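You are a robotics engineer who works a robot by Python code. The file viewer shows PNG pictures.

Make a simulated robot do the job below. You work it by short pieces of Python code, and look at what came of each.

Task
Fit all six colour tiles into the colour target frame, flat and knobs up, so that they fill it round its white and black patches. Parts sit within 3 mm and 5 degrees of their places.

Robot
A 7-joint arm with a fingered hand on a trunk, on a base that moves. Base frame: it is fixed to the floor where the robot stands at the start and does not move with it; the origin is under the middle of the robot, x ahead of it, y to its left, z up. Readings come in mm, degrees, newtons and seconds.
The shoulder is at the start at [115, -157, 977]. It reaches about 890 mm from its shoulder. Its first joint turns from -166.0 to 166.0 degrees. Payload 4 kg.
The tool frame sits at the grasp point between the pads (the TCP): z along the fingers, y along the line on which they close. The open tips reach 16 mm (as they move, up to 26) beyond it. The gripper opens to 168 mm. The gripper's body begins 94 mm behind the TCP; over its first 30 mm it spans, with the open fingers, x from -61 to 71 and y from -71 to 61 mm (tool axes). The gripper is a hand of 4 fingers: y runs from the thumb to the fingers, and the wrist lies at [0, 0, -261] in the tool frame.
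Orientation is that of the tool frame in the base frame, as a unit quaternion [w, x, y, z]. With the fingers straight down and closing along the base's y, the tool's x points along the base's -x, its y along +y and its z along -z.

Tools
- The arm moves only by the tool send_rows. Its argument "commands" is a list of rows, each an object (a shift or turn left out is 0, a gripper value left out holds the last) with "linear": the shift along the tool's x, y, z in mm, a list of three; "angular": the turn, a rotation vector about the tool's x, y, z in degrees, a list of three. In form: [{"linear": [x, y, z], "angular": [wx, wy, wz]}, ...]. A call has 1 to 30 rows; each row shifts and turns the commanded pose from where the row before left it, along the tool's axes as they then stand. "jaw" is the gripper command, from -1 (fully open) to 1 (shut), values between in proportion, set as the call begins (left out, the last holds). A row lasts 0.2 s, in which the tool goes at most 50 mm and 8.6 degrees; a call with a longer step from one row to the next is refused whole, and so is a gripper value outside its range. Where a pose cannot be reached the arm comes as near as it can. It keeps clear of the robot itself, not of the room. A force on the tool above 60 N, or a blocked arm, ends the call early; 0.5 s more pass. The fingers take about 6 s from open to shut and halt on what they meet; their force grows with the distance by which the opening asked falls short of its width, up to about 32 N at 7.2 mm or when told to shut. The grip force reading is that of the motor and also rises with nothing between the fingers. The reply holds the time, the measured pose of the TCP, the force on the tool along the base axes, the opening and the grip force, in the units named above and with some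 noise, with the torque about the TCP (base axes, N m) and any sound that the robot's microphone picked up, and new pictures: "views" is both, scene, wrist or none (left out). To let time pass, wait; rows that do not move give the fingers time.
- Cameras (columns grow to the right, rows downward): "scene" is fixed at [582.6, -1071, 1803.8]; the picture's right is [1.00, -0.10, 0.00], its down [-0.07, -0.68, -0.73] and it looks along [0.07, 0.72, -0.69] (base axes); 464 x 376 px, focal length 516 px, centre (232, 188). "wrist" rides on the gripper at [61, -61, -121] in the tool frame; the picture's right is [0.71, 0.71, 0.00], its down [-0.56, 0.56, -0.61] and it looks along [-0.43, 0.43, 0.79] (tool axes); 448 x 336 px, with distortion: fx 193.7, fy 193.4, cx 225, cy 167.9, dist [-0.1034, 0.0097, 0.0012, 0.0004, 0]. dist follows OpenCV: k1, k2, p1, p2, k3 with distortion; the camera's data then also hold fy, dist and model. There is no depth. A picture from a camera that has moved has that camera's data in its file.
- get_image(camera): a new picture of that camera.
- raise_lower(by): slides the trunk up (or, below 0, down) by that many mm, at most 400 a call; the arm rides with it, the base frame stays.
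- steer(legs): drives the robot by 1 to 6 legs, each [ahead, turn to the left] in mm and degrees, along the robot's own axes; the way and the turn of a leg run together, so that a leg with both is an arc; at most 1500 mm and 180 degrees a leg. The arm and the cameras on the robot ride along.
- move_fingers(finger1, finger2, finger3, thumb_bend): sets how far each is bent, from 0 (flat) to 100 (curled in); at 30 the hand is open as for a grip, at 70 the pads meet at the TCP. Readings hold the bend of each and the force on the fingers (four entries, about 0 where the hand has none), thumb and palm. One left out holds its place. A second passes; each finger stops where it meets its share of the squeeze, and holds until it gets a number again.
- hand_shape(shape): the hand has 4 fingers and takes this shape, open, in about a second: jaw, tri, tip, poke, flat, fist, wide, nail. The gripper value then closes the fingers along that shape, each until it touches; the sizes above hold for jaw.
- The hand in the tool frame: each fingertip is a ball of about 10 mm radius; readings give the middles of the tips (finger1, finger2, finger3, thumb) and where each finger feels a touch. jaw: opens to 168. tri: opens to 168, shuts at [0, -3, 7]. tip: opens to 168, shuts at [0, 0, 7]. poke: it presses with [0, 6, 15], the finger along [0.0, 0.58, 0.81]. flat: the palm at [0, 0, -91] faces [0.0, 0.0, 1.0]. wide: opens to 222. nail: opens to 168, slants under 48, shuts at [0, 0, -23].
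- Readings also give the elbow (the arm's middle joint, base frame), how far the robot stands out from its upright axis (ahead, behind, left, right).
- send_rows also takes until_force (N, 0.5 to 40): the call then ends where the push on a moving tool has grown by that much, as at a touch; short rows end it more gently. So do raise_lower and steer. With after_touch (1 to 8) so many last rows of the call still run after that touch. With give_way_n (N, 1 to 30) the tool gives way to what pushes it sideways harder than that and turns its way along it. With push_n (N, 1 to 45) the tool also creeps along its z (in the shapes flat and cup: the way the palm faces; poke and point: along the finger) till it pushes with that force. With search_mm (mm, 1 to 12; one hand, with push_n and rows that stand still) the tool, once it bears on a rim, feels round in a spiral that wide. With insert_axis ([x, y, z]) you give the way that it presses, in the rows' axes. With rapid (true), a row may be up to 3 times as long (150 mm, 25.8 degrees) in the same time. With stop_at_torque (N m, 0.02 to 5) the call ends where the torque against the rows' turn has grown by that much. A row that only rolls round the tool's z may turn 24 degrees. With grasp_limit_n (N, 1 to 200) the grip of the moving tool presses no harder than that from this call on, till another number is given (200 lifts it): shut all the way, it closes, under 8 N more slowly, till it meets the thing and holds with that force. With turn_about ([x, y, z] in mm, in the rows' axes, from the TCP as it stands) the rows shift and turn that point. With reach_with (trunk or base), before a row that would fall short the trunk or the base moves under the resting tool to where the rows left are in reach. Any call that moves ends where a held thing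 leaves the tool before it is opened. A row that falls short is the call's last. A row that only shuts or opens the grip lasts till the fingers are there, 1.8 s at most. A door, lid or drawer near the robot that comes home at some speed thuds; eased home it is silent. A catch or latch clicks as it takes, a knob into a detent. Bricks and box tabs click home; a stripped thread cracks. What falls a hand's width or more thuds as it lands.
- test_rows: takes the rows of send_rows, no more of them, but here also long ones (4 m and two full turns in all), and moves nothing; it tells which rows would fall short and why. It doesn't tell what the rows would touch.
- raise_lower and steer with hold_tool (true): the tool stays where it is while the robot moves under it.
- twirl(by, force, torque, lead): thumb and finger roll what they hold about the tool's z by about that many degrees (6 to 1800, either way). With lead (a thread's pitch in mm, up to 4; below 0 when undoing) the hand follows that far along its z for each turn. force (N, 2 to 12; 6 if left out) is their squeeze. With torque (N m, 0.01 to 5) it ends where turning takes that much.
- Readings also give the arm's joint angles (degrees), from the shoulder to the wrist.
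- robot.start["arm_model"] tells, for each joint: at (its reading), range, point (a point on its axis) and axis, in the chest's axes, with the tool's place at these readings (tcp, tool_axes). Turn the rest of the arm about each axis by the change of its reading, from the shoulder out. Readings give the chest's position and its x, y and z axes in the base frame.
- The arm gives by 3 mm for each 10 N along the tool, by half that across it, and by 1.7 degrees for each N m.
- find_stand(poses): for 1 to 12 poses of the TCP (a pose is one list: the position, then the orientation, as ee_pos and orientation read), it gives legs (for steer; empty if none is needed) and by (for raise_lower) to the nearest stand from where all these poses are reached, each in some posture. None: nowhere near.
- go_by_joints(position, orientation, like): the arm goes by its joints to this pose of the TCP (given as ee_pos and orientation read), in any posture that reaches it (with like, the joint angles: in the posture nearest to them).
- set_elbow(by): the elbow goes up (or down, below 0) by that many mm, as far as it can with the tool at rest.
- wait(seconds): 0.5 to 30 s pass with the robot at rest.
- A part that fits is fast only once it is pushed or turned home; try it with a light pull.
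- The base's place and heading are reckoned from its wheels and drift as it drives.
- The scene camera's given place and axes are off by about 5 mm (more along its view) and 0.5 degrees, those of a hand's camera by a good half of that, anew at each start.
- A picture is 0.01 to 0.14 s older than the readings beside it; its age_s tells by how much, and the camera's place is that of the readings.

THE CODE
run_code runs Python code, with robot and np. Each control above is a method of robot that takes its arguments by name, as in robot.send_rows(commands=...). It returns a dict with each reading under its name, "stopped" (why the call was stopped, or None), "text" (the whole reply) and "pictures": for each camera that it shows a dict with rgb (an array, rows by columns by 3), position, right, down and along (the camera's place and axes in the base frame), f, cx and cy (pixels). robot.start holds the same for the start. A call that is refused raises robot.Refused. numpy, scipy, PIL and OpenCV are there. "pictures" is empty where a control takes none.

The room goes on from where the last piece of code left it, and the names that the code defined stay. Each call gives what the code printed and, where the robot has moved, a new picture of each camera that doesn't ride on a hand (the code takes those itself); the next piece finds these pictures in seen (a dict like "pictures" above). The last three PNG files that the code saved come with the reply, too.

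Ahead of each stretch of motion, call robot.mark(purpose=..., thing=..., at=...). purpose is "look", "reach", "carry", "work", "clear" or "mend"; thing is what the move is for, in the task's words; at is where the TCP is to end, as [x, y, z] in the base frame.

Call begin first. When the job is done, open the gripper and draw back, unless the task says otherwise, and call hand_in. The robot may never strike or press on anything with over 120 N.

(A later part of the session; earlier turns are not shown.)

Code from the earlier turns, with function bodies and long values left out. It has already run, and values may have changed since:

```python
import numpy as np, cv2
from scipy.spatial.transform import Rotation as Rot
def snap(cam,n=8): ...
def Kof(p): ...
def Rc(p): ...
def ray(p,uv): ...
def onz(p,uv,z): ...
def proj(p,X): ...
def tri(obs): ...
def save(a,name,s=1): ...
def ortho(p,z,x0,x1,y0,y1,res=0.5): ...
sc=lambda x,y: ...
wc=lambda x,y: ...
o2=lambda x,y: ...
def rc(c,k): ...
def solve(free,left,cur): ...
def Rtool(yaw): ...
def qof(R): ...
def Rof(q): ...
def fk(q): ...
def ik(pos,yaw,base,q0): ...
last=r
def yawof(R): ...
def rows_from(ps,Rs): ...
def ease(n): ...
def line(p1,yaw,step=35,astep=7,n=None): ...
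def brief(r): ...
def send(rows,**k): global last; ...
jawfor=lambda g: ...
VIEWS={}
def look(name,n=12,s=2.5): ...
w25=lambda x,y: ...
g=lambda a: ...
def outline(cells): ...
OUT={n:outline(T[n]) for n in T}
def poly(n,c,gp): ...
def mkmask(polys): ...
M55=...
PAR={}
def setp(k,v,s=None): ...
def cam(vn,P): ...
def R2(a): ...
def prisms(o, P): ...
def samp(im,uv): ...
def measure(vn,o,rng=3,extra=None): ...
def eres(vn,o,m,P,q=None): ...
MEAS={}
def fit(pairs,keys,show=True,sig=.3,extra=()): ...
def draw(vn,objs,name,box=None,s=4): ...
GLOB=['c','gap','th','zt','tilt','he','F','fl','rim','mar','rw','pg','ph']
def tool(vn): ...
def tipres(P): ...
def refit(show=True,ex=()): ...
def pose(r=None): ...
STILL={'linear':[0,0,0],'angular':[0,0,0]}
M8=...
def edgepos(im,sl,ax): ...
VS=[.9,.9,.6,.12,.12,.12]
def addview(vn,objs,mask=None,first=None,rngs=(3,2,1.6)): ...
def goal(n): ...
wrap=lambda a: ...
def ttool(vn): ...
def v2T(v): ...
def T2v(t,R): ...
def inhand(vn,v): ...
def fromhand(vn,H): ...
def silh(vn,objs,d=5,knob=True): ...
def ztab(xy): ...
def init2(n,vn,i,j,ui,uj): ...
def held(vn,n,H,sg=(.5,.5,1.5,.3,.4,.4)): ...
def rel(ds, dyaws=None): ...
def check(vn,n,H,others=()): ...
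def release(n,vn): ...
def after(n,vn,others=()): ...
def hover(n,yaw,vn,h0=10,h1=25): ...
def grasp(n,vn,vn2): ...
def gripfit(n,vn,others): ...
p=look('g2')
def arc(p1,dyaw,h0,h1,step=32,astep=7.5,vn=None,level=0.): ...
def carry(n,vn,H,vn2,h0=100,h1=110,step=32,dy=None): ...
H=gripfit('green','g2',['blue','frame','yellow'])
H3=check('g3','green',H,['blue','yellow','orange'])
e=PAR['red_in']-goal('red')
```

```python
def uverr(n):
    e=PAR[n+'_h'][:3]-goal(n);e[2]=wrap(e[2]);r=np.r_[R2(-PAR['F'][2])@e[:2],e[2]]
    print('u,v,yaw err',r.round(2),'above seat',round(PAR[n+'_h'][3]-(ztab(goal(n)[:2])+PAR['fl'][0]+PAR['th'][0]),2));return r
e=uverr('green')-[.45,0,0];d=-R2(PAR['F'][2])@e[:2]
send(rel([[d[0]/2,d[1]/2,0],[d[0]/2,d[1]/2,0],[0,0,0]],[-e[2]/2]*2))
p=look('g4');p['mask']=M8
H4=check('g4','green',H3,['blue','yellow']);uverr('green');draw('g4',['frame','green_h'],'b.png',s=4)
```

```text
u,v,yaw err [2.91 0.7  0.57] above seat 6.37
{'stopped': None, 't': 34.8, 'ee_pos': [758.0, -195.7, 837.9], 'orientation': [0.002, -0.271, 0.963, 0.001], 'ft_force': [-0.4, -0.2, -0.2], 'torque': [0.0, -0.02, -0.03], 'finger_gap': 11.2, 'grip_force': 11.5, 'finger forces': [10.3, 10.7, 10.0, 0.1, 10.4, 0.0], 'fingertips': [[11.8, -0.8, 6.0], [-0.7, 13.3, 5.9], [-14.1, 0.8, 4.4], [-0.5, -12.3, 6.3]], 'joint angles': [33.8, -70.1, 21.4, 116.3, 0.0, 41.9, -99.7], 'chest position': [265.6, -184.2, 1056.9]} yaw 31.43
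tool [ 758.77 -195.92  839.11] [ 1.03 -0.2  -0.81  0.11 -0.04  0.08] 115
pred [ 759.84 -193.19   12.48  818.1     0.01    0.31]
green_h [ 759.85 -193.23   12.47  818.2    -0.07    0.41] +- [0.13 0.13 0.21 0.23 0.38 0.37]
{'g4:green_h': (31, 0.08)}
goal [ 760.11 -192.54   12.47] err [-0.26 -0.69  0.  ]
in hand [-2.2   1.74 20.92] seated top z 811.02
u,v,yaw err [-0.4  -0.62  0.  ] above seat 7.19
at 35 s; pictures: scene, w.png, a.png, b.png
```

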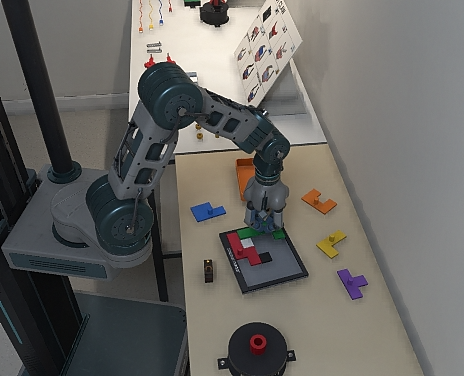

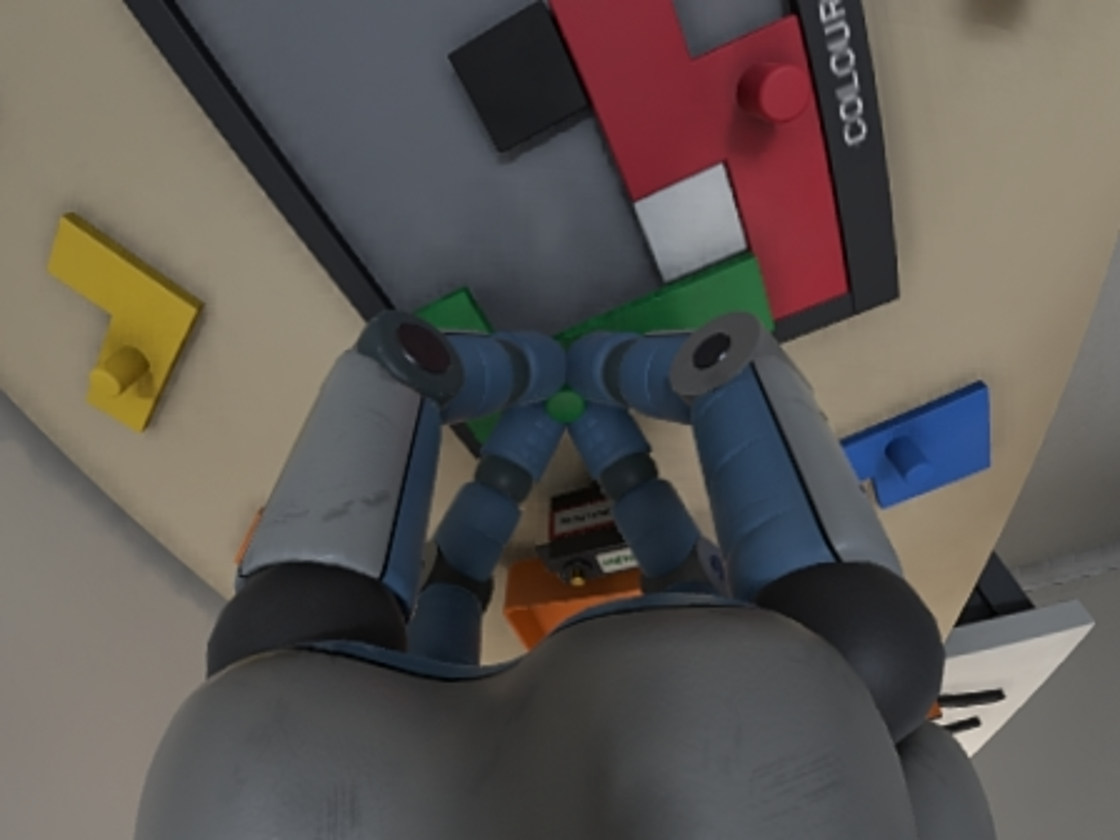

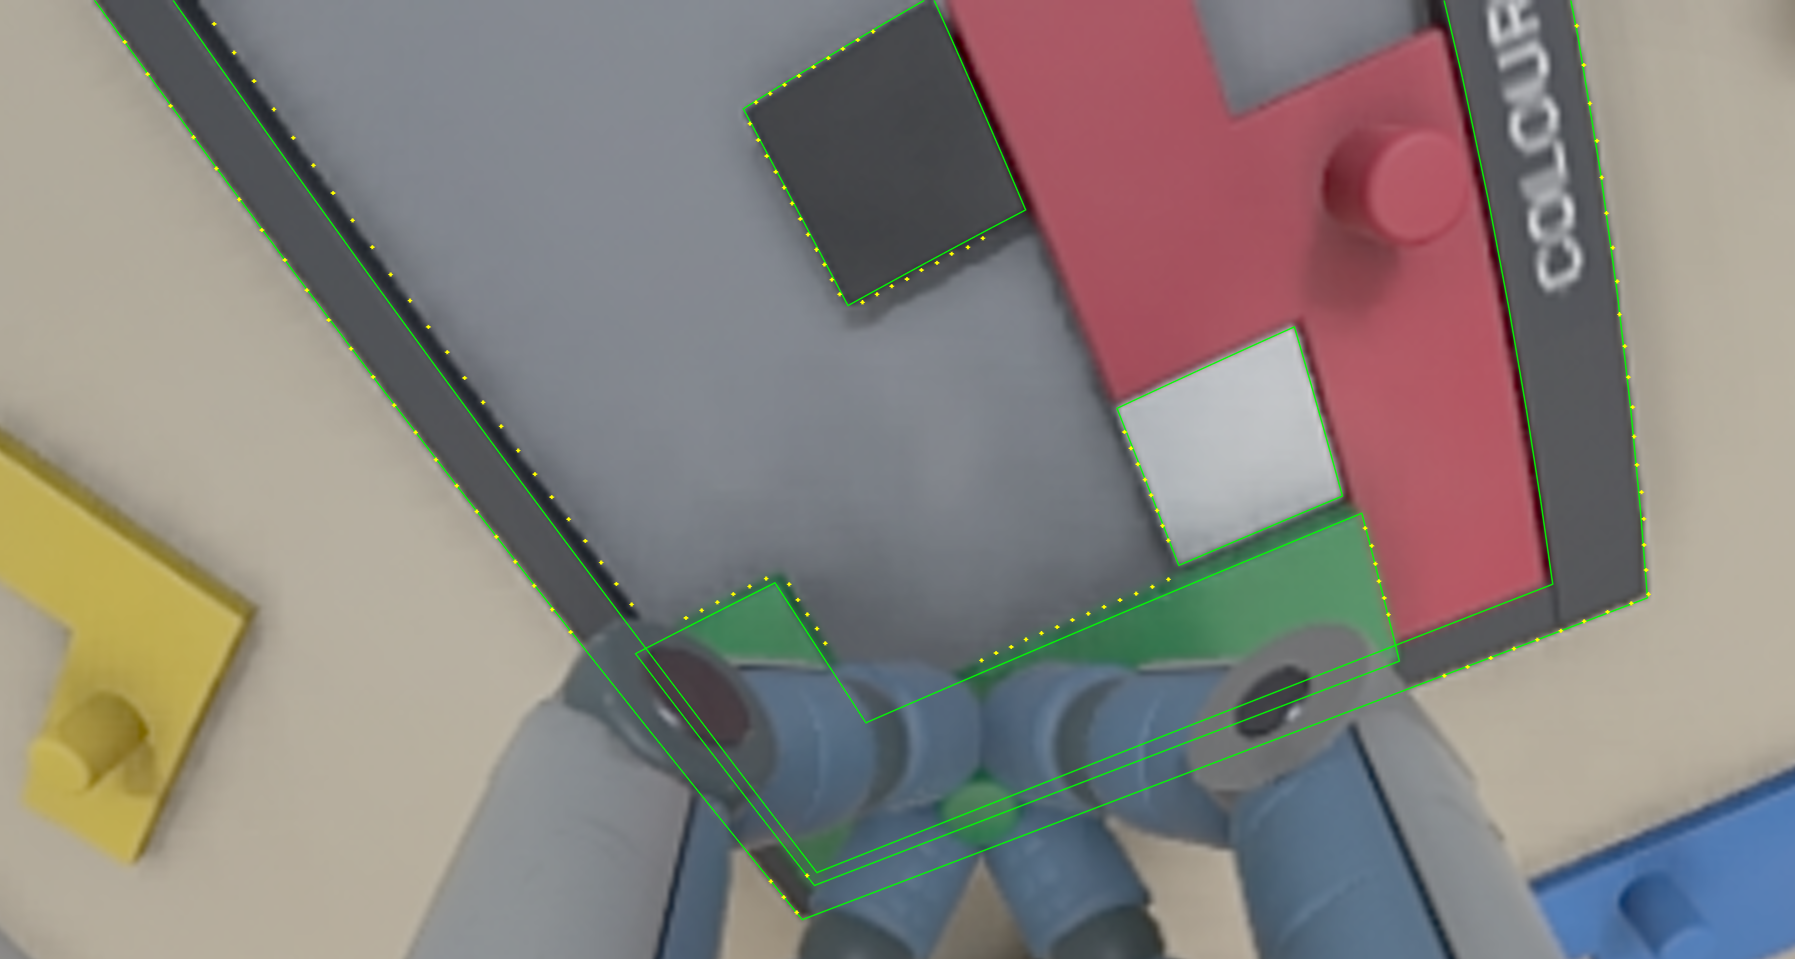

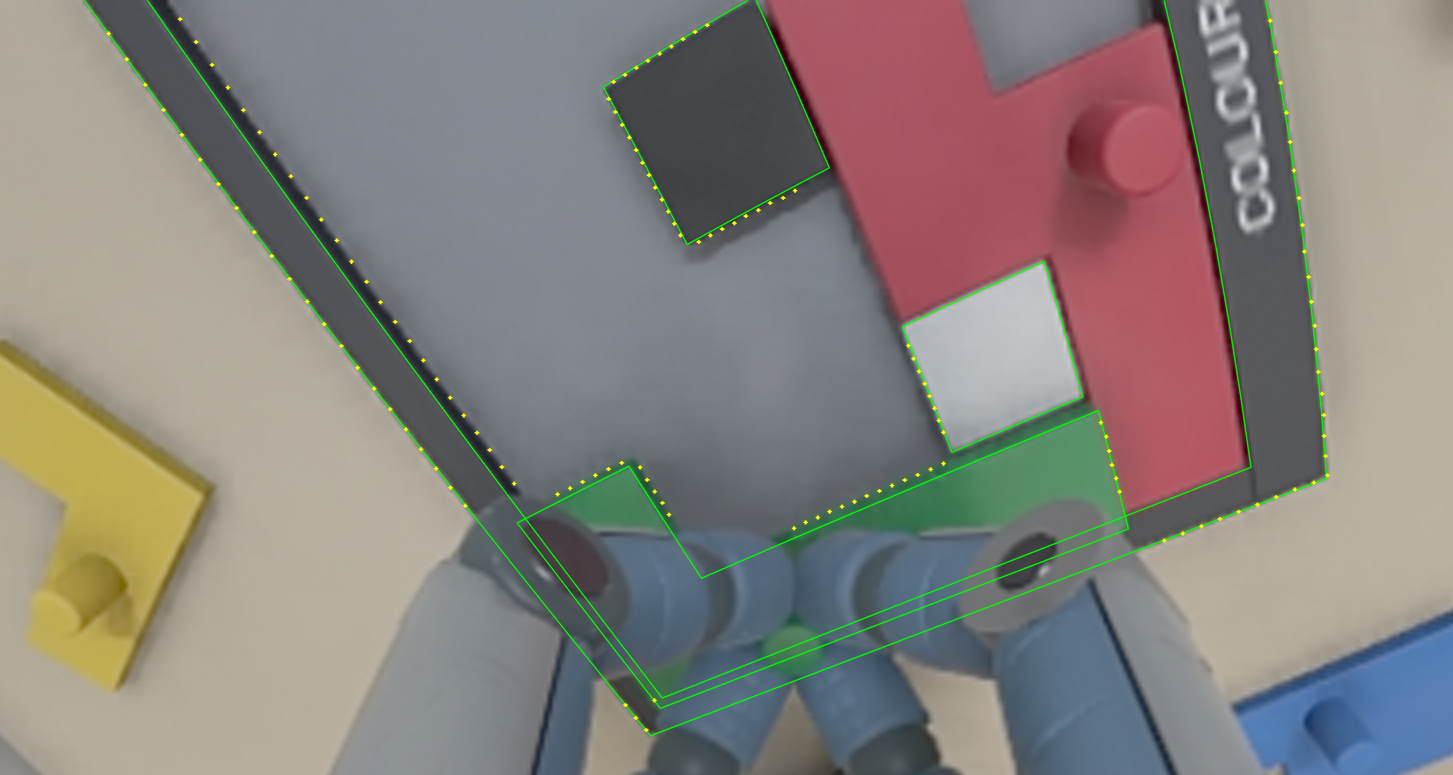

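```python
def lower(n,aim=(0,0,0),gain=1.,extra=.5):
    e=uverr(n)-np.array(aim);d=-R2(PAR['F'][2])@e[:2]*gain
    h=PAR[n+'_h'][3]-(ztab(goal(n)[:2])+PAR['fl'][0]+PAR['th'][0])+extra
    z0=min(.5,h/4);k=max(1,int(np.ceil((h-z0)/1.3)))
    send(rel([[d[0],d[1],-z0]]+[[0,0,-(h-z0)/k]]*k+[[0,0,0]]*2,[-e[2]*gain]),until_force=4)
    print('mean force',last.get('mean force'))
lower('green',(.5,-.05,0))
p=look('g5');p['mask']=M8
H5=check('g5','green',H4,['blue','yellow']);uverr('green');draw('g5',['frame','green_h'],'a.png',s=4)
```

```text
u,v,yaw err [-0.4  -0.62  0.  ] above seat 7.19
{'stopped': None, 't': 36.8, 'ee_pos': [758.3, -194.9, 832.7], 'orientation': [0.002, -0.271, 0.963, 0.001], 'ft_force': [-1.1, -0.2, 0.6], 'torque': [0.02, -0.01, 0.01], 'finger_gap': 11.2, 'grip_force': 12.0, 'finger forces': [10.5, 10.7, 10.0, 0.0, 10.4, 0.1], 'fingertips': [[11.8, -0.8, 6.0], [-0.7, 13.3, 5.9], [-14.1, 0.8, 4.4], [-0.5, -12.3, 6.3]], 'joint angles': [33.7, -70.0, 22.5, 116.5, 0.0, 40.7, -99.7], 'chest position': [265.6, -184.2, 1056.9]} yaw 31.43
mean force [0.07, -0.35, 0.06]
tool [ 759.18 -194.91  832.05] [ 0.06 -0.04  0.09  0.03 -0.02  0.09] 112
pred [ 760.26 -192.21   12.49  811.14   -0.05    0.41]
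green_h [ 760.5  -192.14   12.32  811.14   -0.09    0.4 ] +- [0.21 0.16 0.25 0.28 0.39 0.4 ]
{'g5:green_h': (36, 0.12)}
goal [ 760.11 -192.54   12.47] err [ 0.38  0.4  -0.15]
in hand [-2.44  1.67 20.93] seated top z 811.02
u,v,yaw err [ 0.46  0.3  -0.15] above seat 0.12
at 37 s; pictures: scene, w.png, a.png
```

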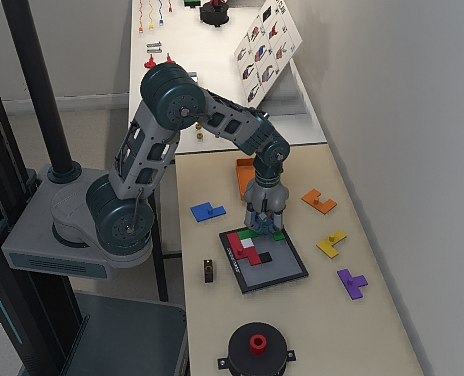

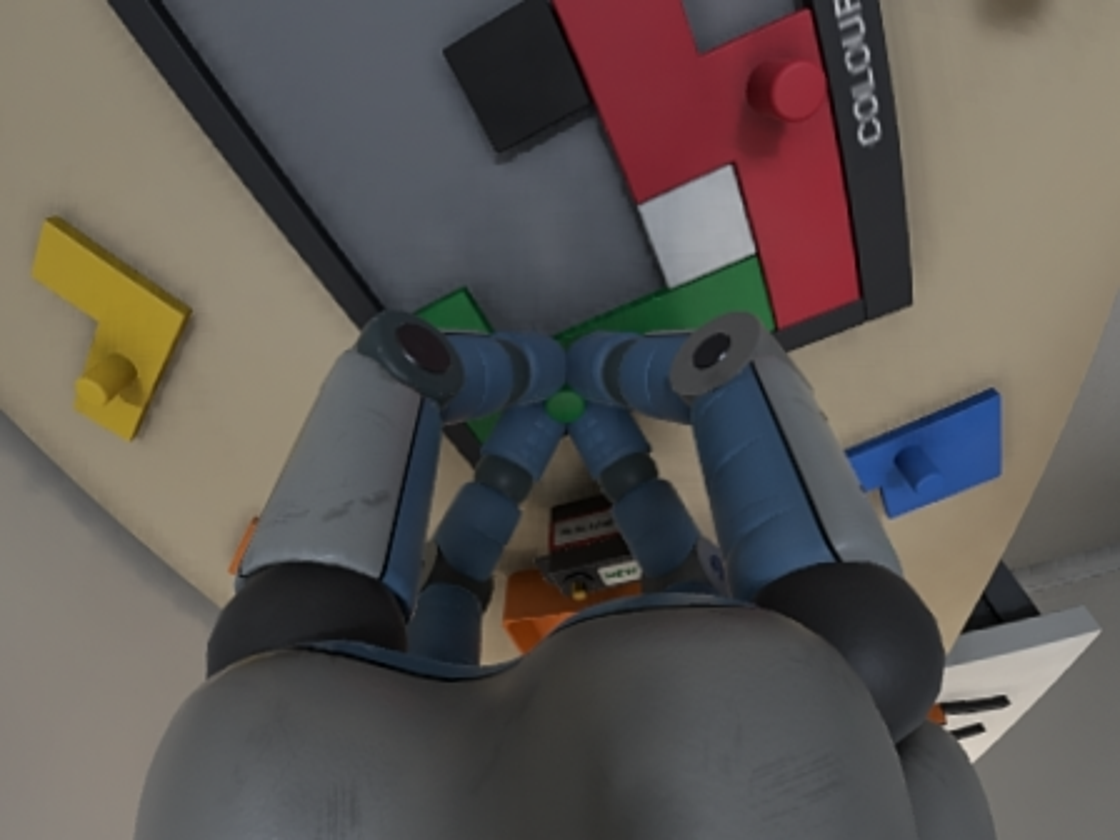

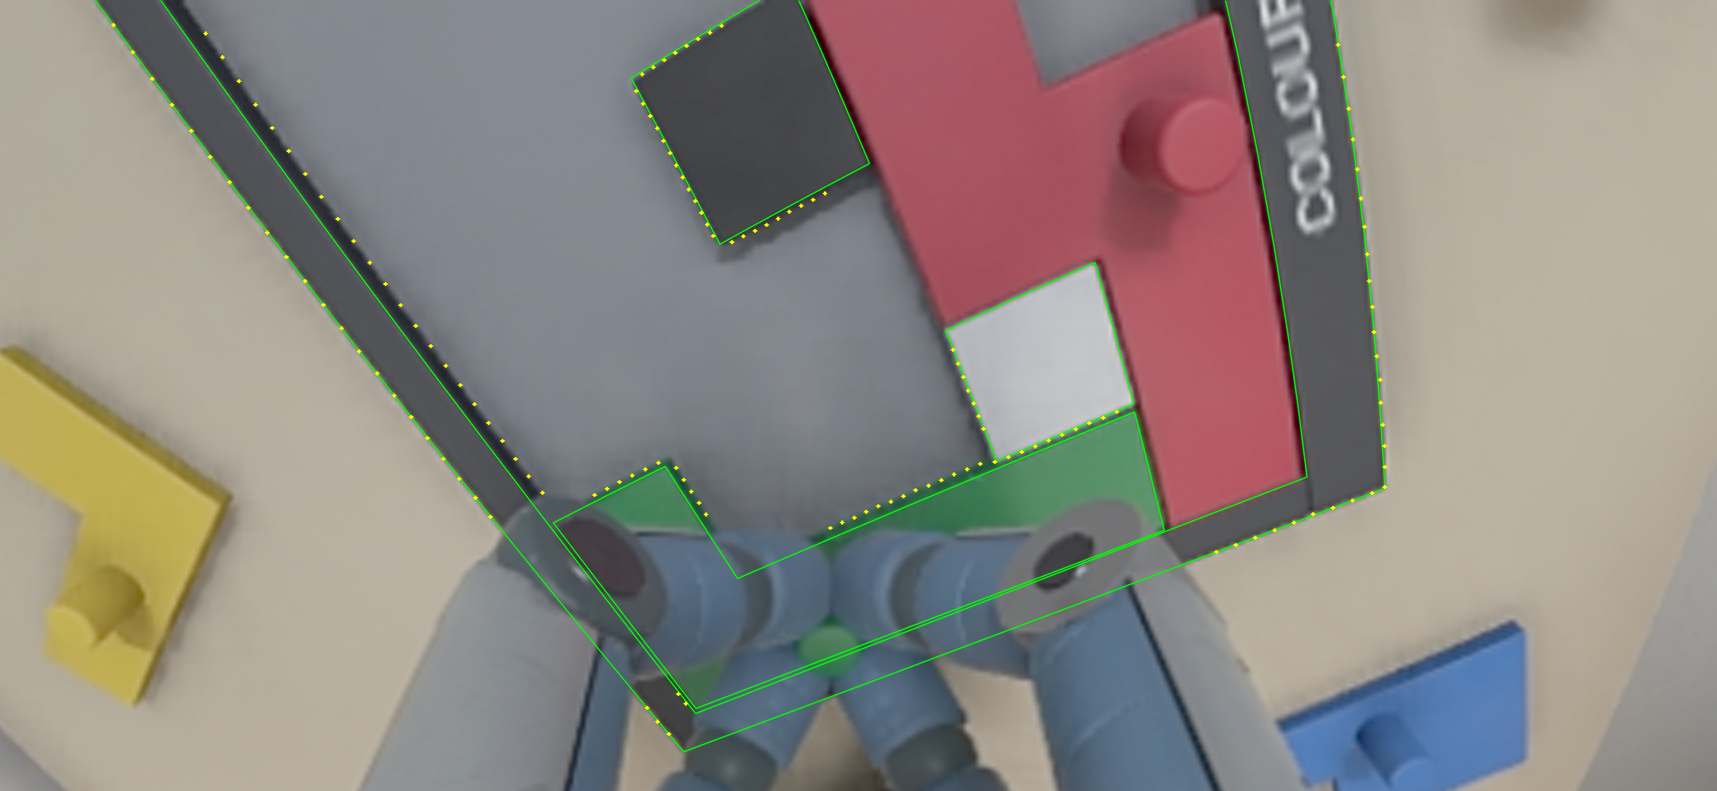

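```python
def leave_to(n0,n,yaw,vn,h0=75,h1=40):
    setp(n0+'_in',PAR[n0+'_h'][:3],[1,1,1])
    P,R=pose();robot.mark(purpose='clear',thing=n0+' colour tile',at=[float(v) for v in P])
    send([STILL]*2,jaw=jawfor(26))
    P,R=pose();xy=PAR[n][:2]-R2(yaw+45)@[1.8,0]
    rows=arc([*xy,853],yaw-yawof(R),h0,h1,step=34,astep=8.3,level=.5)
    t=robot.test_rows(commands=rows)['text'];print(len(rows),t[:150]);assert t.startswith('every')
    robot.mark(purpose='reach',thing=n+' colour tile',at=[float(xy[0]),float(xy[1]),826.])
    send(rows,jaw=jawfor(56));p=look(vn);p['mask']=M55
def seehover(n,vn,others):
    placed=[k for k in PAR if k.endswith('_in')];setp('v_'+vn,np.zeros(6),VS)
    VIEWS[vn]['occ']={'frame':silh(vn,placed,7)};old=PAR[n].copy()
    addview(vn,[n]+others,first=[n],rngs=(4,3,2,1.6));print(old.round(2),'->',PAR[n].round(2),'tool',ttool(vn)[0].round(2),PAR['v_'+vn].round(2),{o:len(MEAS[vn,o]) for o in [n]+others});draw(vn,[n],'a.png',s=6)
leave_to('green','yellow',-30,'y1')
seehover('yellow','y1',['frame','purple','orange'])
```

```text
{'stopped': None, 't': 38.0, 'ee_pos': [758.4, -194.9, 832.9], 'orientation': [0.002, -0.271, 0.963, 0.001], 'ft_force': [-0.5, -1.0, -0.2], 'torque': [-0.01, -0.03, 0.0], 'finger_gap': 25.3, 'grip_force': 0.2, 'finger forces': [0.2, 0.1, 0.0, 0.0, 0.0, 0.0], 'fingertips': [[21.1, -0.1, 8.0], [0.5, 22.1, 6.3], [-21.8, 0.4, 7.0], [0.3, -21.7, 7.6]], 'joint angles': [33.7, -70.0, 22.5, 116.5, 0.0, 40.7, -99.7], 'chest position': [265.6, -184.2, 1056.9]} yaw 31.43
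10 every row is in reach
fingertips at the last pose, as now bent (base frame): [[906.0, -224.0, 846.0], [936.0, -216.0, 847.0], [944.0, -246.0, 846.0], 
{'stopped': None, 't': 40.5, 'ee_pos': [925.2, -235.1, 850.5], 'orientation': [0.002, 0.26, 0.966, -0.002], 'ft_force': [-0.4, 0.1, 0.7], 'torque': [-0.01, 0.01, 0.0], 'finger_gap': 54.4, 'grip_force': 0.0, 'finger forces': [0.1, 0.0, 0.0, 0.0, 0.0, 0.0], 'fingertips': [[37.1, 0.0, 6.8], [-0.1, 37.6, 6.2], [-36.8, 0.3, 7.3], [0.4, -37.3, 7.1]], 'joint angles': [17.6, -39.1, 41.3, 79.8, 0.5, 58.7, -53.4], 'chest position': [265.5, -184.2, 1056.9]} yaw -30.13
[ 927.02 -234.5    31.57] -> [ 926.82 -234.39   31.51] tool [ 923.88 -233.73  851.28] [-1.3   1.55 -0.19  0.32  0.08 -0.15] {'yellow': 59, 'frame': 40, 'purple': 24, 'orange': 18}
at 40 s; pictures: scene, w.png, a.png
```

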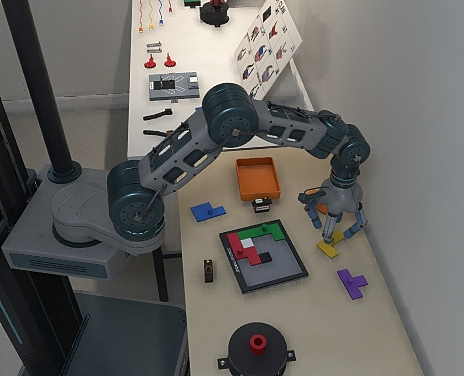

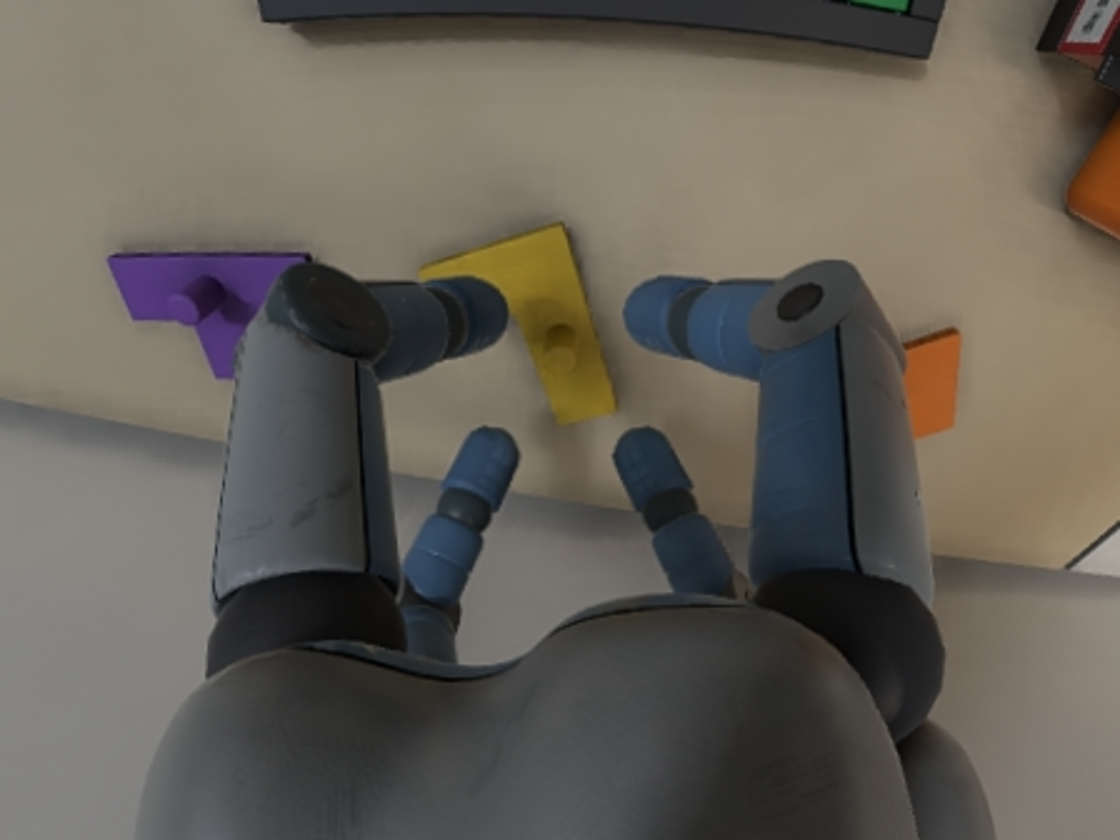

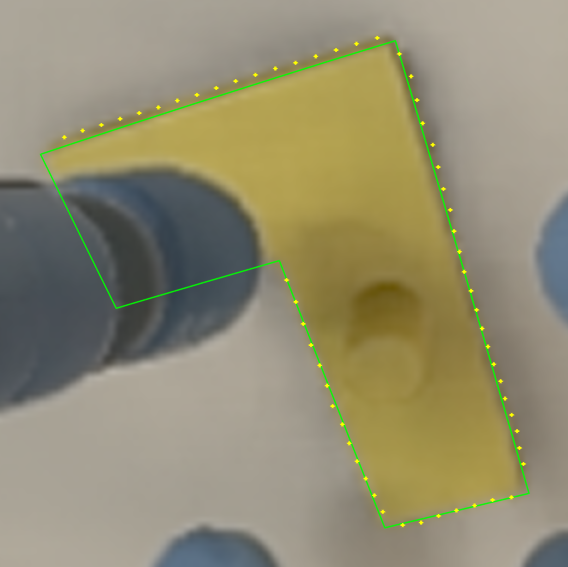

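```python
addview('y1',['yellow','frame','purple','orange'],first=['yellow','purple'],rngs=(4,3,2,1.6));refit(show=False)
print({k:PAR[k].round(2) for k in GLOB+['yellow','purple','v_y1']})
def grasp(n,vn,vn2):
    P,R=ttool(vn);d=np.r_[PAR[n][:2]-R2(yawof(R)+45)@[1.8,0],ztab(PAR[n][:2])+PAR['th'][0]+22.6]-P;print('shift',d.round(2));assert np.linalg.norm(d[:2])<8
    w=np.diff(ease(5));lat=[.5,.5,0,0,0]
    send(rel([[d[0]*a,d[1]*a,d[2]*b] for a,b in zip(lat,w)]),jaw=jawfor(28))
    assert not last['stopped'] and abs(last['ft_force'][2])<2.5
    send([STILL]*5,jaw=1,grasp_limit_n=12);print(last.get('touch'),last.get('mean force'))
    p=look(vn2);p['mask']=M8
grasp('yellow','y1','y2');H=gripfit('yellow','y2',['frame','purple','orange'])
```

```text
{'c': array([27.96]), 'gap': array([0.44]), 'th': array([4.73]), 'zt': array([798.88]), 'tilt': array([0.06, 0.  ]), 'he': array([-1.2 , -2.  ,  0.83, -0.12,  0.17,  0.24]), 'F': array([ 747.7 , -266.98,   12.5 ]), 'fl': array([7.59]), 'rim': array([5.35]), 'mar': array([0.63]), 'rw': array([ 9.43, 15.42]), 'pg': array([0.36]), 'ph': array([4.97]), 'yellow': array([ 927.24, -235.35,   31.57]), 'purple': array([ 934.96, -349.6 ,   11.34]), 'v_y1': array([-0.79,  0.81,  0.28,  0.2 ,  0.07, -0.05])}
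shift [  1.1   -1.23 -25.32]
{'stopped': None, 't': 41.9, 'ee_pos': [926.9, -236.3, 827.0], 'orientation': [0.002, 0.258, 0.966, -0.002], 'ft_force': [0.1, 0.2, -0.3], 'torque': [-0.01, -0.02, 0.03], 'finger_gap': 27.7, 'grip_force': 0.0, 'finger forces': [0.0, 0.1, 0.1, 0.1, 0.0, 0.1], 'fingertips': [[23.1, -0.2, 6.8], [-0.2, 23.6, 6.3], [-23.1, 0.5, 6.8], [-0.3, -23.3, 7.1]], 'joint angles': [17.6, -39.0, 44.1, 80.4, 0.5, 55.3, -53.6], 'chest position': [265.7, -184.1, 1056.9]} yaw -29.91
{'stopped': None, 't': 44.1, 'ee_pos': [926.8, -236.2, 827.2], 'orientation': [0.002, 0.258, 0.966, -0.001], 'ft_force': [0.1, -0.3, -0.1], 'torque': [0.01, 0.01, -0.03], 'finger_gap': 8.4, 'grip_force': 12.6, 'finger forces': [11.2, 9.2, 11.2, 0.1, 12.4, 0.0], 'fingertips': [[13.4, 0.0, 6.4], [-0.8, 14.5, 6.6], [-13.3, 0.1, 6.4], [-0.1, -11.9, 5.2]], 'joint angles': [17.6, -39.0, 44.1, 80.4, 0.5, 55.3, -53.6], 'chest position': [265.6, -184.1, 1056.9]} yaw -29.91
[[5.8, 0.4, 6.9], [-0.8, 7.2, 5.9], [-7.3, 0.1, 7.6], [0.1, -6.1, 5.6]] [-0.01, 0.07, 0.13]
yellow_h0 [ 927.32 -233.33   32.42  803.82   -0.     -0.01] +- [0.17 0.16 0.3  0.1  0.29 0.28]
{'y2:yellow_h0': (29, 0.1)}
was [ 927.24 -235.35   31.57] in hand [-0.57  1.89 23.33] tool [ 925.73 -234.56  827.15]
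at 44 s; pictures: scene, w.png, a.png
```

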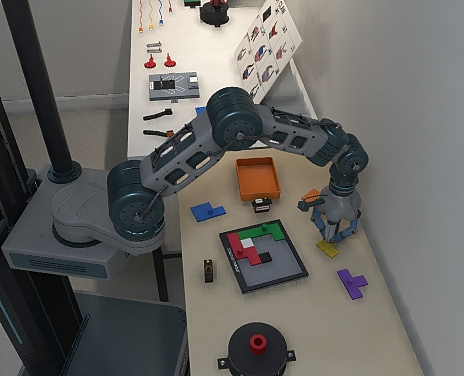

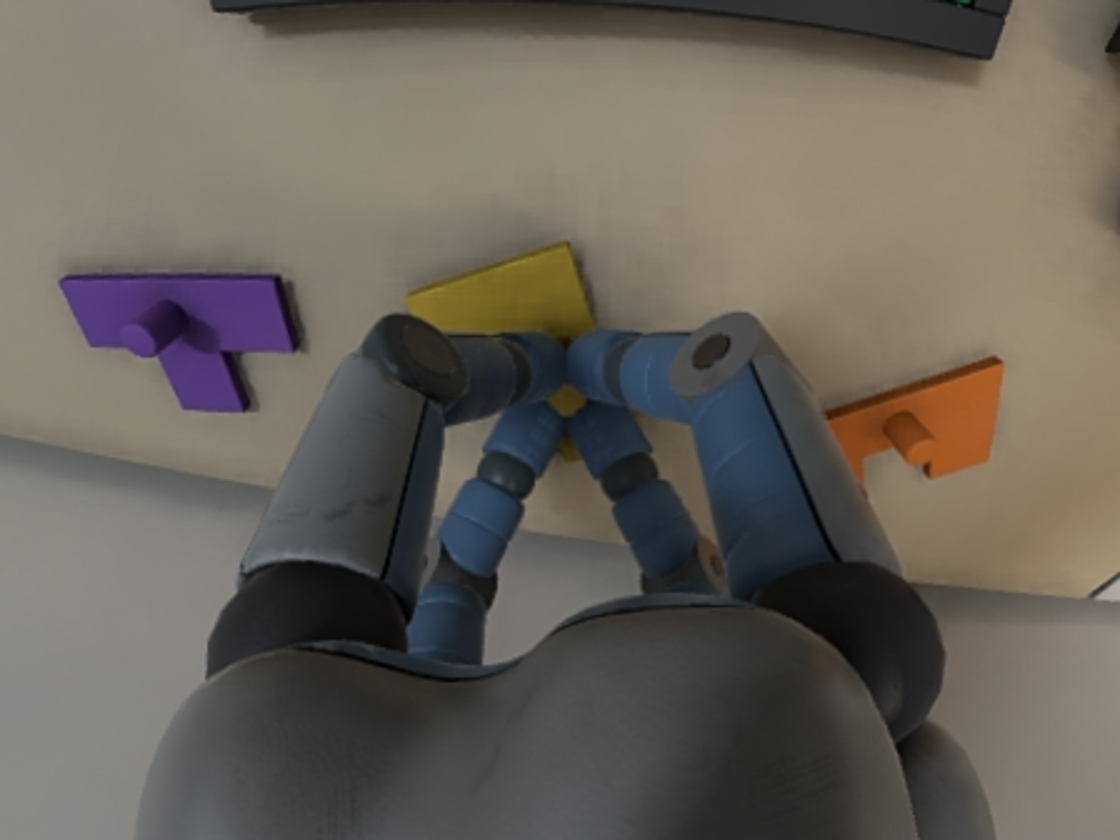

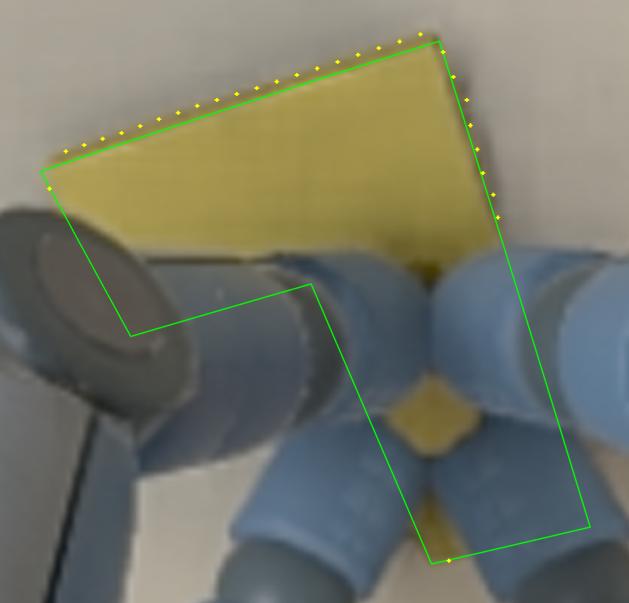

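```python
print(OUT['purple'][0])
o=OUT['purple'][0].tolist()
init2('purple','y2',o.index([-.5,-1.5]),o.index([-.5,1.5]),w25(59,281),w25(272,279))
for v in('y1','y2'):
    setp('v_'+v,np.zeros(6),VS)
    for rng in(4,3,2): MEAS[v,'purple']=measure(v,'purple',rng);fit([(v,'purple')],['purple'],show=False)
    addview(v,['frame','purple','orange']+(['yellow'] if v=='y1' else []),first=['purple'])
refit(show=False)
print({k:PAR[k].round(2) for k in GLOB+['yellow','purple','v_y1','v_y2']})
H=gripfit('yellow','y2',['frame','purple','orange'])
draw('y2',['frame','purple','orange','yellow_h0'],'b.png',s=3)
```

```text
[[-0.5 -1.5]
 [ 0.5 -1.5]
 [ 0.5 -0.5]
 [ 1.5 -0.5]
 [ 1.5  0.5]
 [ 0.5  0.5]
 [ 0.5  1.5]
 [-0.5  1.5]]
purple [ 939.38254547 -370.20229941   11.7273069 ]
{'c': array([27.97]), 'gap': array([0.45]), 'th': array([4.76]), 'zt': array([798.8]), 'tilt': array([0.06, 0.02]), 'he': array([-1.09, -2.01,  0.76, -0.12,  0.15,  0.26]), 'F': array([ 747.56, -267.01,   12.49]), 'fl': array([7.62]), 'rim': array([5.35]), 'mar': array([0.64]), 'rw': array([ 9.43, 15.41]), 'pg': array([0.36]), 'ph': array([4.98]), 'yellow': array([ 927.19, -235.44,   31.55]), 'purple': array([ 939.22, -370.87,   11.27]), 'v_y1': array([-0.82,  0.78,  0.38,  0.15,  0.06, -0.03]), 'v_y2': array([ 0.33,  0.68,  0.37, -0.04, -0.04, -0.04])}
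yellow_h0 [ 927.25 -233.4    32.43  803.75   -0.01   -0.02] +- [0.17 0.15 0.3  0.1  0.29 0.29]
{'y2:yellow_h0': (29, 0.09)}
was [ 927.19 -235.44   31.55] in hand [-0.5   1.94 23.43] tool [ 925.69 -234.7   827.18]
code13:114: RuntimeWarning: invalid value encountered in cast
  cv2.polylines(im,[(u*16).astype(np.int32)],True,col,1,cv2.LINE_AA,4)
at 44 s; pictures: a.png, b.png
```

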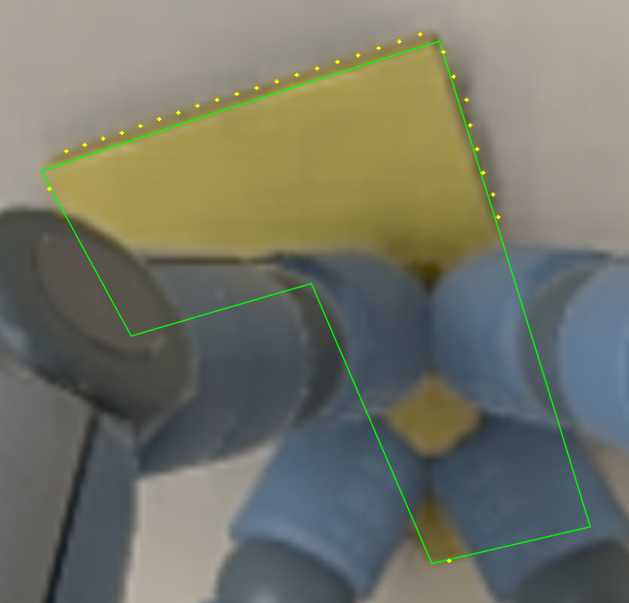

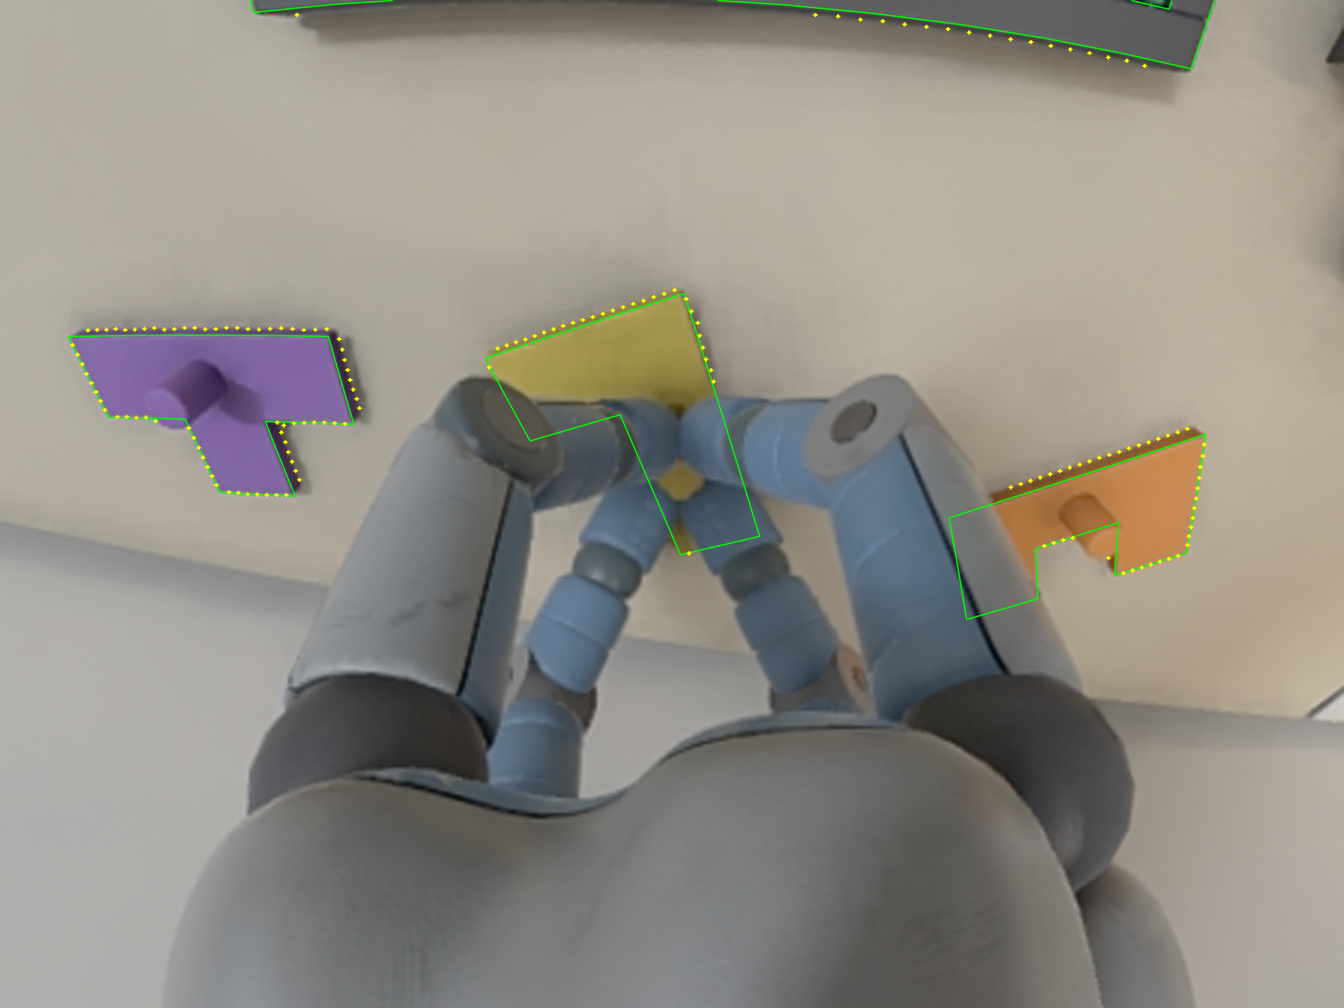

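```python
import warnings;warnings.filterwarnings('ignore')
carry('yellow','y2',H,'y3',h0=65,h1=75)
H3=check('y3','yellow',H,['blue','purple','orange']);uverr('yellow');draw('y3',['frame','yellow_h'],'a.png',s=4)
```

```text
[ 702.70275533 -321.96603696  843.39812557] 70.05485411760901 13 every row is in reach
fingertips at the last pose, as now bent (base frame): [[693.0, -332.0, 837.0], [694.0, -313.0, 838.0], [713.0, -315.0, 837.0], [711.0, -333.0, 838.
{'stopped': None, 't': 47.2, 'ee_pos': [703.0, -321.6, 842.3], 'orientation': [0.0, -0.34, 0.94, 0.002], 'ft_force': [-0.5, -0.1, 0.6], 'torque': [0.01, 0.0, 0.01], 'finger_gap': 8.6, 'grip_force': 11.7, 'finger forces': [11.5, 9.5, 11.4, 0.0, 12.4, 0.0], 'fingertips': [[13.4, 0.0, 6.4], [-0.8, 14.5, 6.6], [-12.6, -0.3, 6.1], [-0.1, -11.9, 5.2]], 'joint angles': [49.1, -68.2, 14.0, 126.5, -0.3, 39.5, -125.2], 'chest position': [265.5, -184.2, 1056.7]} yaw 39.77
tool [ 704.81 -325.45  843.1 ] [ 1.64 -1.39 -0.13  0.02 -0.07  0.02] 118
pred [ 703.96 -323.53  102.53  819.68    0.07    0.38]
yellow_h [ 703.69 -324.73  102.33  819.53    0.19    0.41] +- [0.16 0.16 0.31 0.28 0.39 0.38]
{'y3:yellow_h': (30, 0.11)}
goal [ 702.02 -320.06  102.49] err [ 1.67 -4.66 -0.15]
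in hand [ 0.48  1.19 23.57] seated top z 811.11
u,v,yaw err [ 0.62 -4.92 -0.15] above seat 8.42
at 47 s; pictures: scene, w.png, a.png
```

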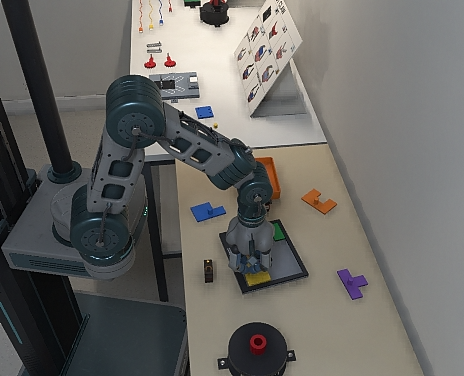

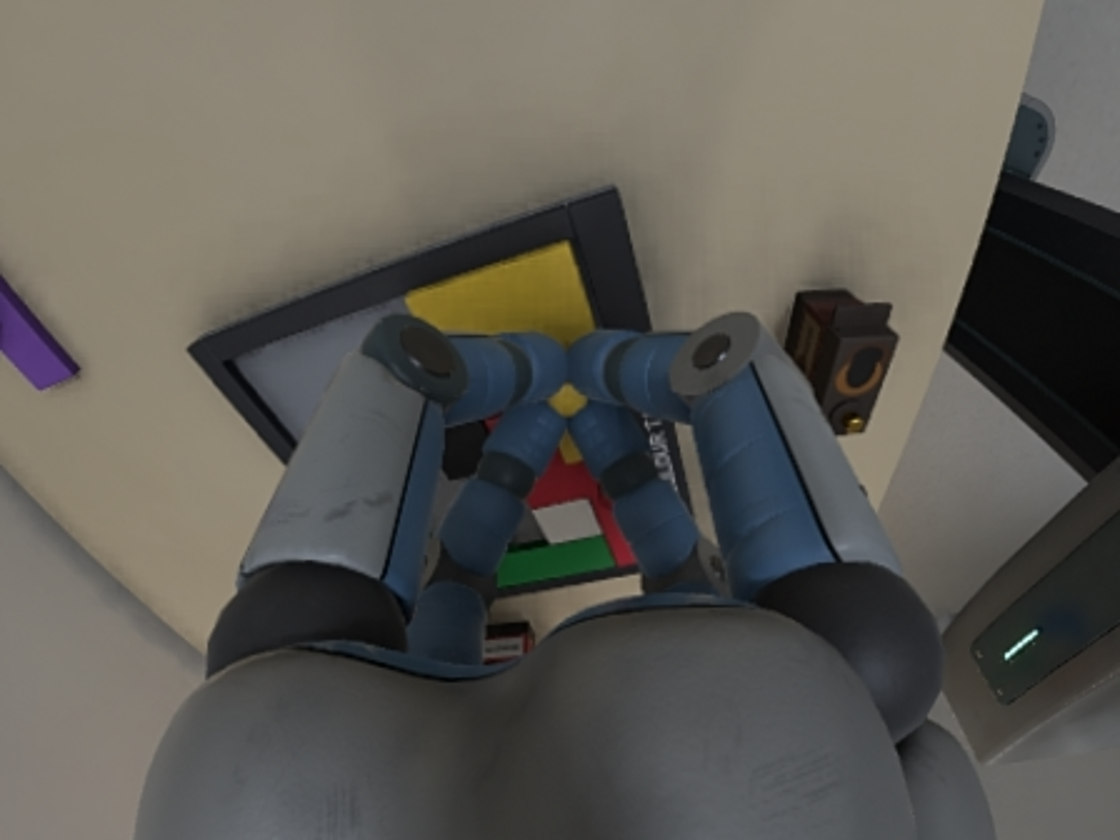

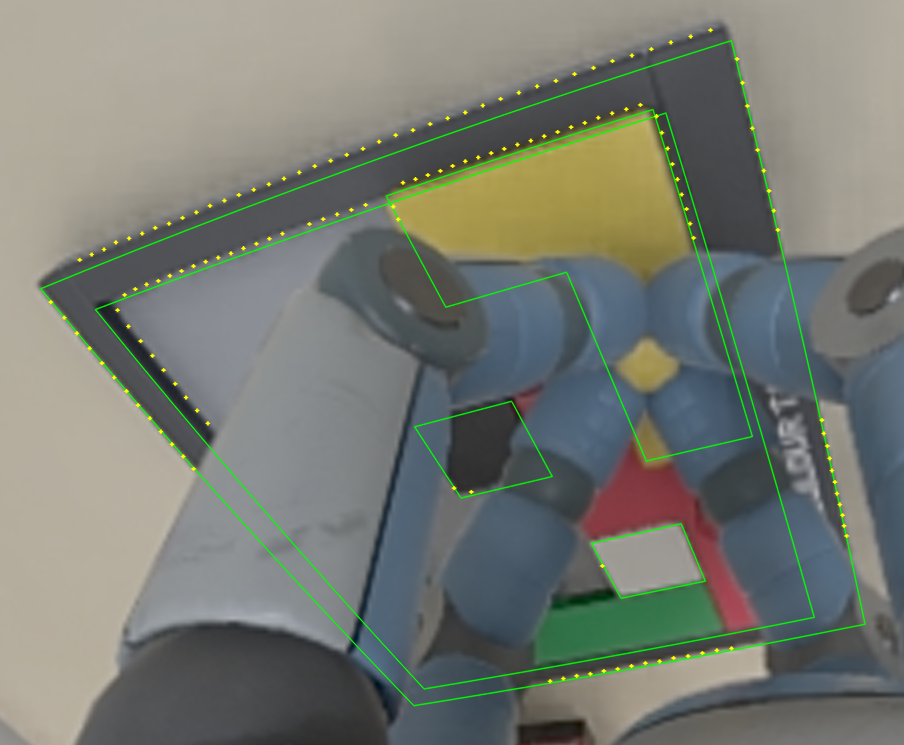

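```python
a=g(VIEWS['y3']['rgb'][65:150,150:265]);b=g(VIEWS['y2']['rgb'][65:150,150:265])
save(np.hstack([a,b]),'a.png',7)
save(g(VIEWS['y3']['rgb'][110:190,65:165]),'b.png',10)
def prof(vn,u0,u1,w=8,st=.5):
    V=VIEWS[vn];u0=np.array(u0,float);u1=np.array(u1,float);tg=(u1-u0)/np.linalg.norm(u1-u0);nn=np.array([tg[1],-tg[0]]);ss=np.arange(-w,w+.01,st)
    return ss,samp(V['sp'],np.linspace(u0,u1,30)[None]+ss[:,None,None]*nn).mean(1)
for u0,u1 in[((175,113.5),(220,98)),((229,103),(235,122))]:
    s,A=prof('y2',u0,u1,5);s,B=prof('y3',u0,u1,5);print(np.c_[s,A.round(),B.round()])
```

```text
[[ -5.  125.  107.   36.  136.  115.   38. ]
 [ -4.5 125.  107.   36.  136.  115.   38. ]
 [ -4.  125.  107.   36.  136.  116.   37. ]
 [ -3.5 126.  108.   37.  136.  116.   38. ]
 [ -3.  128.  110.   39.  138.  118.   40. ]
 [ -2.5 131.  113.   44.  139.  120.   43. ]
 [ -2.  131.  114.   46.  138.  119.   44. ]
 [ -1.5 125.  108.   44.  131.  113.   42. ]
 [ -1.  113.   96.   38.  119.  102.   37. ]
 [ -0.5 100.   85.   33.  107.   92.   35. ]
 [  0.   94.   81.   36.   93.   81.   33. ]
 [  0.5  95.   84.   47.   76.   66.   30. ]
 [  1.   99.   89.   61.   55.   48.   23. ]
 [  1.5 102.   94.   72.   38.   33.   17. ]
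 [  2.  103.   95.   79.   29.   26.   18. ]
 [  2.5 102.   96.   82.   27.   26.   23. ]
 [  3.  102.   96.   84.   28.   28.   27. ]
 [  3.5 103.   97.   85.   28.   29.   30. ]
 [  4.  104.   98.   86.   29.   29.   31. ]
 [  4.5 105.   99.   87.   29.   30.   31. ]
 [  5.  107.  101.   89.   30.   30.   32. ]]
[[ -5.  116.   99.   34.  129.  110.   40. ]
 [ -4.5 116.   99.   34.  130.  110.   40. ]
 [ -4.  116.   99.   34.  130.  111.   40. ]
 [ -3.5 116.   99.   34.  130.  111.   40. ]
 [ -3.  117.  100.   35.  131.  111.   41. ]
 [ -2.5 118.  101.   38.  131.  112.   42. ]
 [ -2.  118.  101.   40.  132.  113.   44. ]
 [ -1.5 113.   97.   40.  131.  113.   48. ]
 [ -1.  103.   87.   37.  124.  108.   49. ]
 [ -0.5  89.   75.   32.  110.   96.   46. ]
 [  0.   76.   64.   29.   87.   77.   37. ]
 [  0.5  69.   58.   32.   62.   54.   26. ]
 [  1.   67.   58.   39.   40.   36.   19. ]
 [  1.5  68.   60.   46.   29.   27.   19. ]
 [  2.   70.   64.   52.   26.   26.   23. ]
 [  2.5  75.   69.   58.   26.   27.   27. ]
 [  3.   82.   76.   66.   24.   25.   27. ]
 [  3.5  90.   84.   74.   22.   23.   25. ]
 [  4.   98.   91.   80.   22.   23.   25. ]
 [  4.5 103.   97.   85.   25.   26.   28. ]
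 [  5.  107.  100.   88.   29.   29.   31. ]]
at 47 s; pictures: a.png, b.png
```

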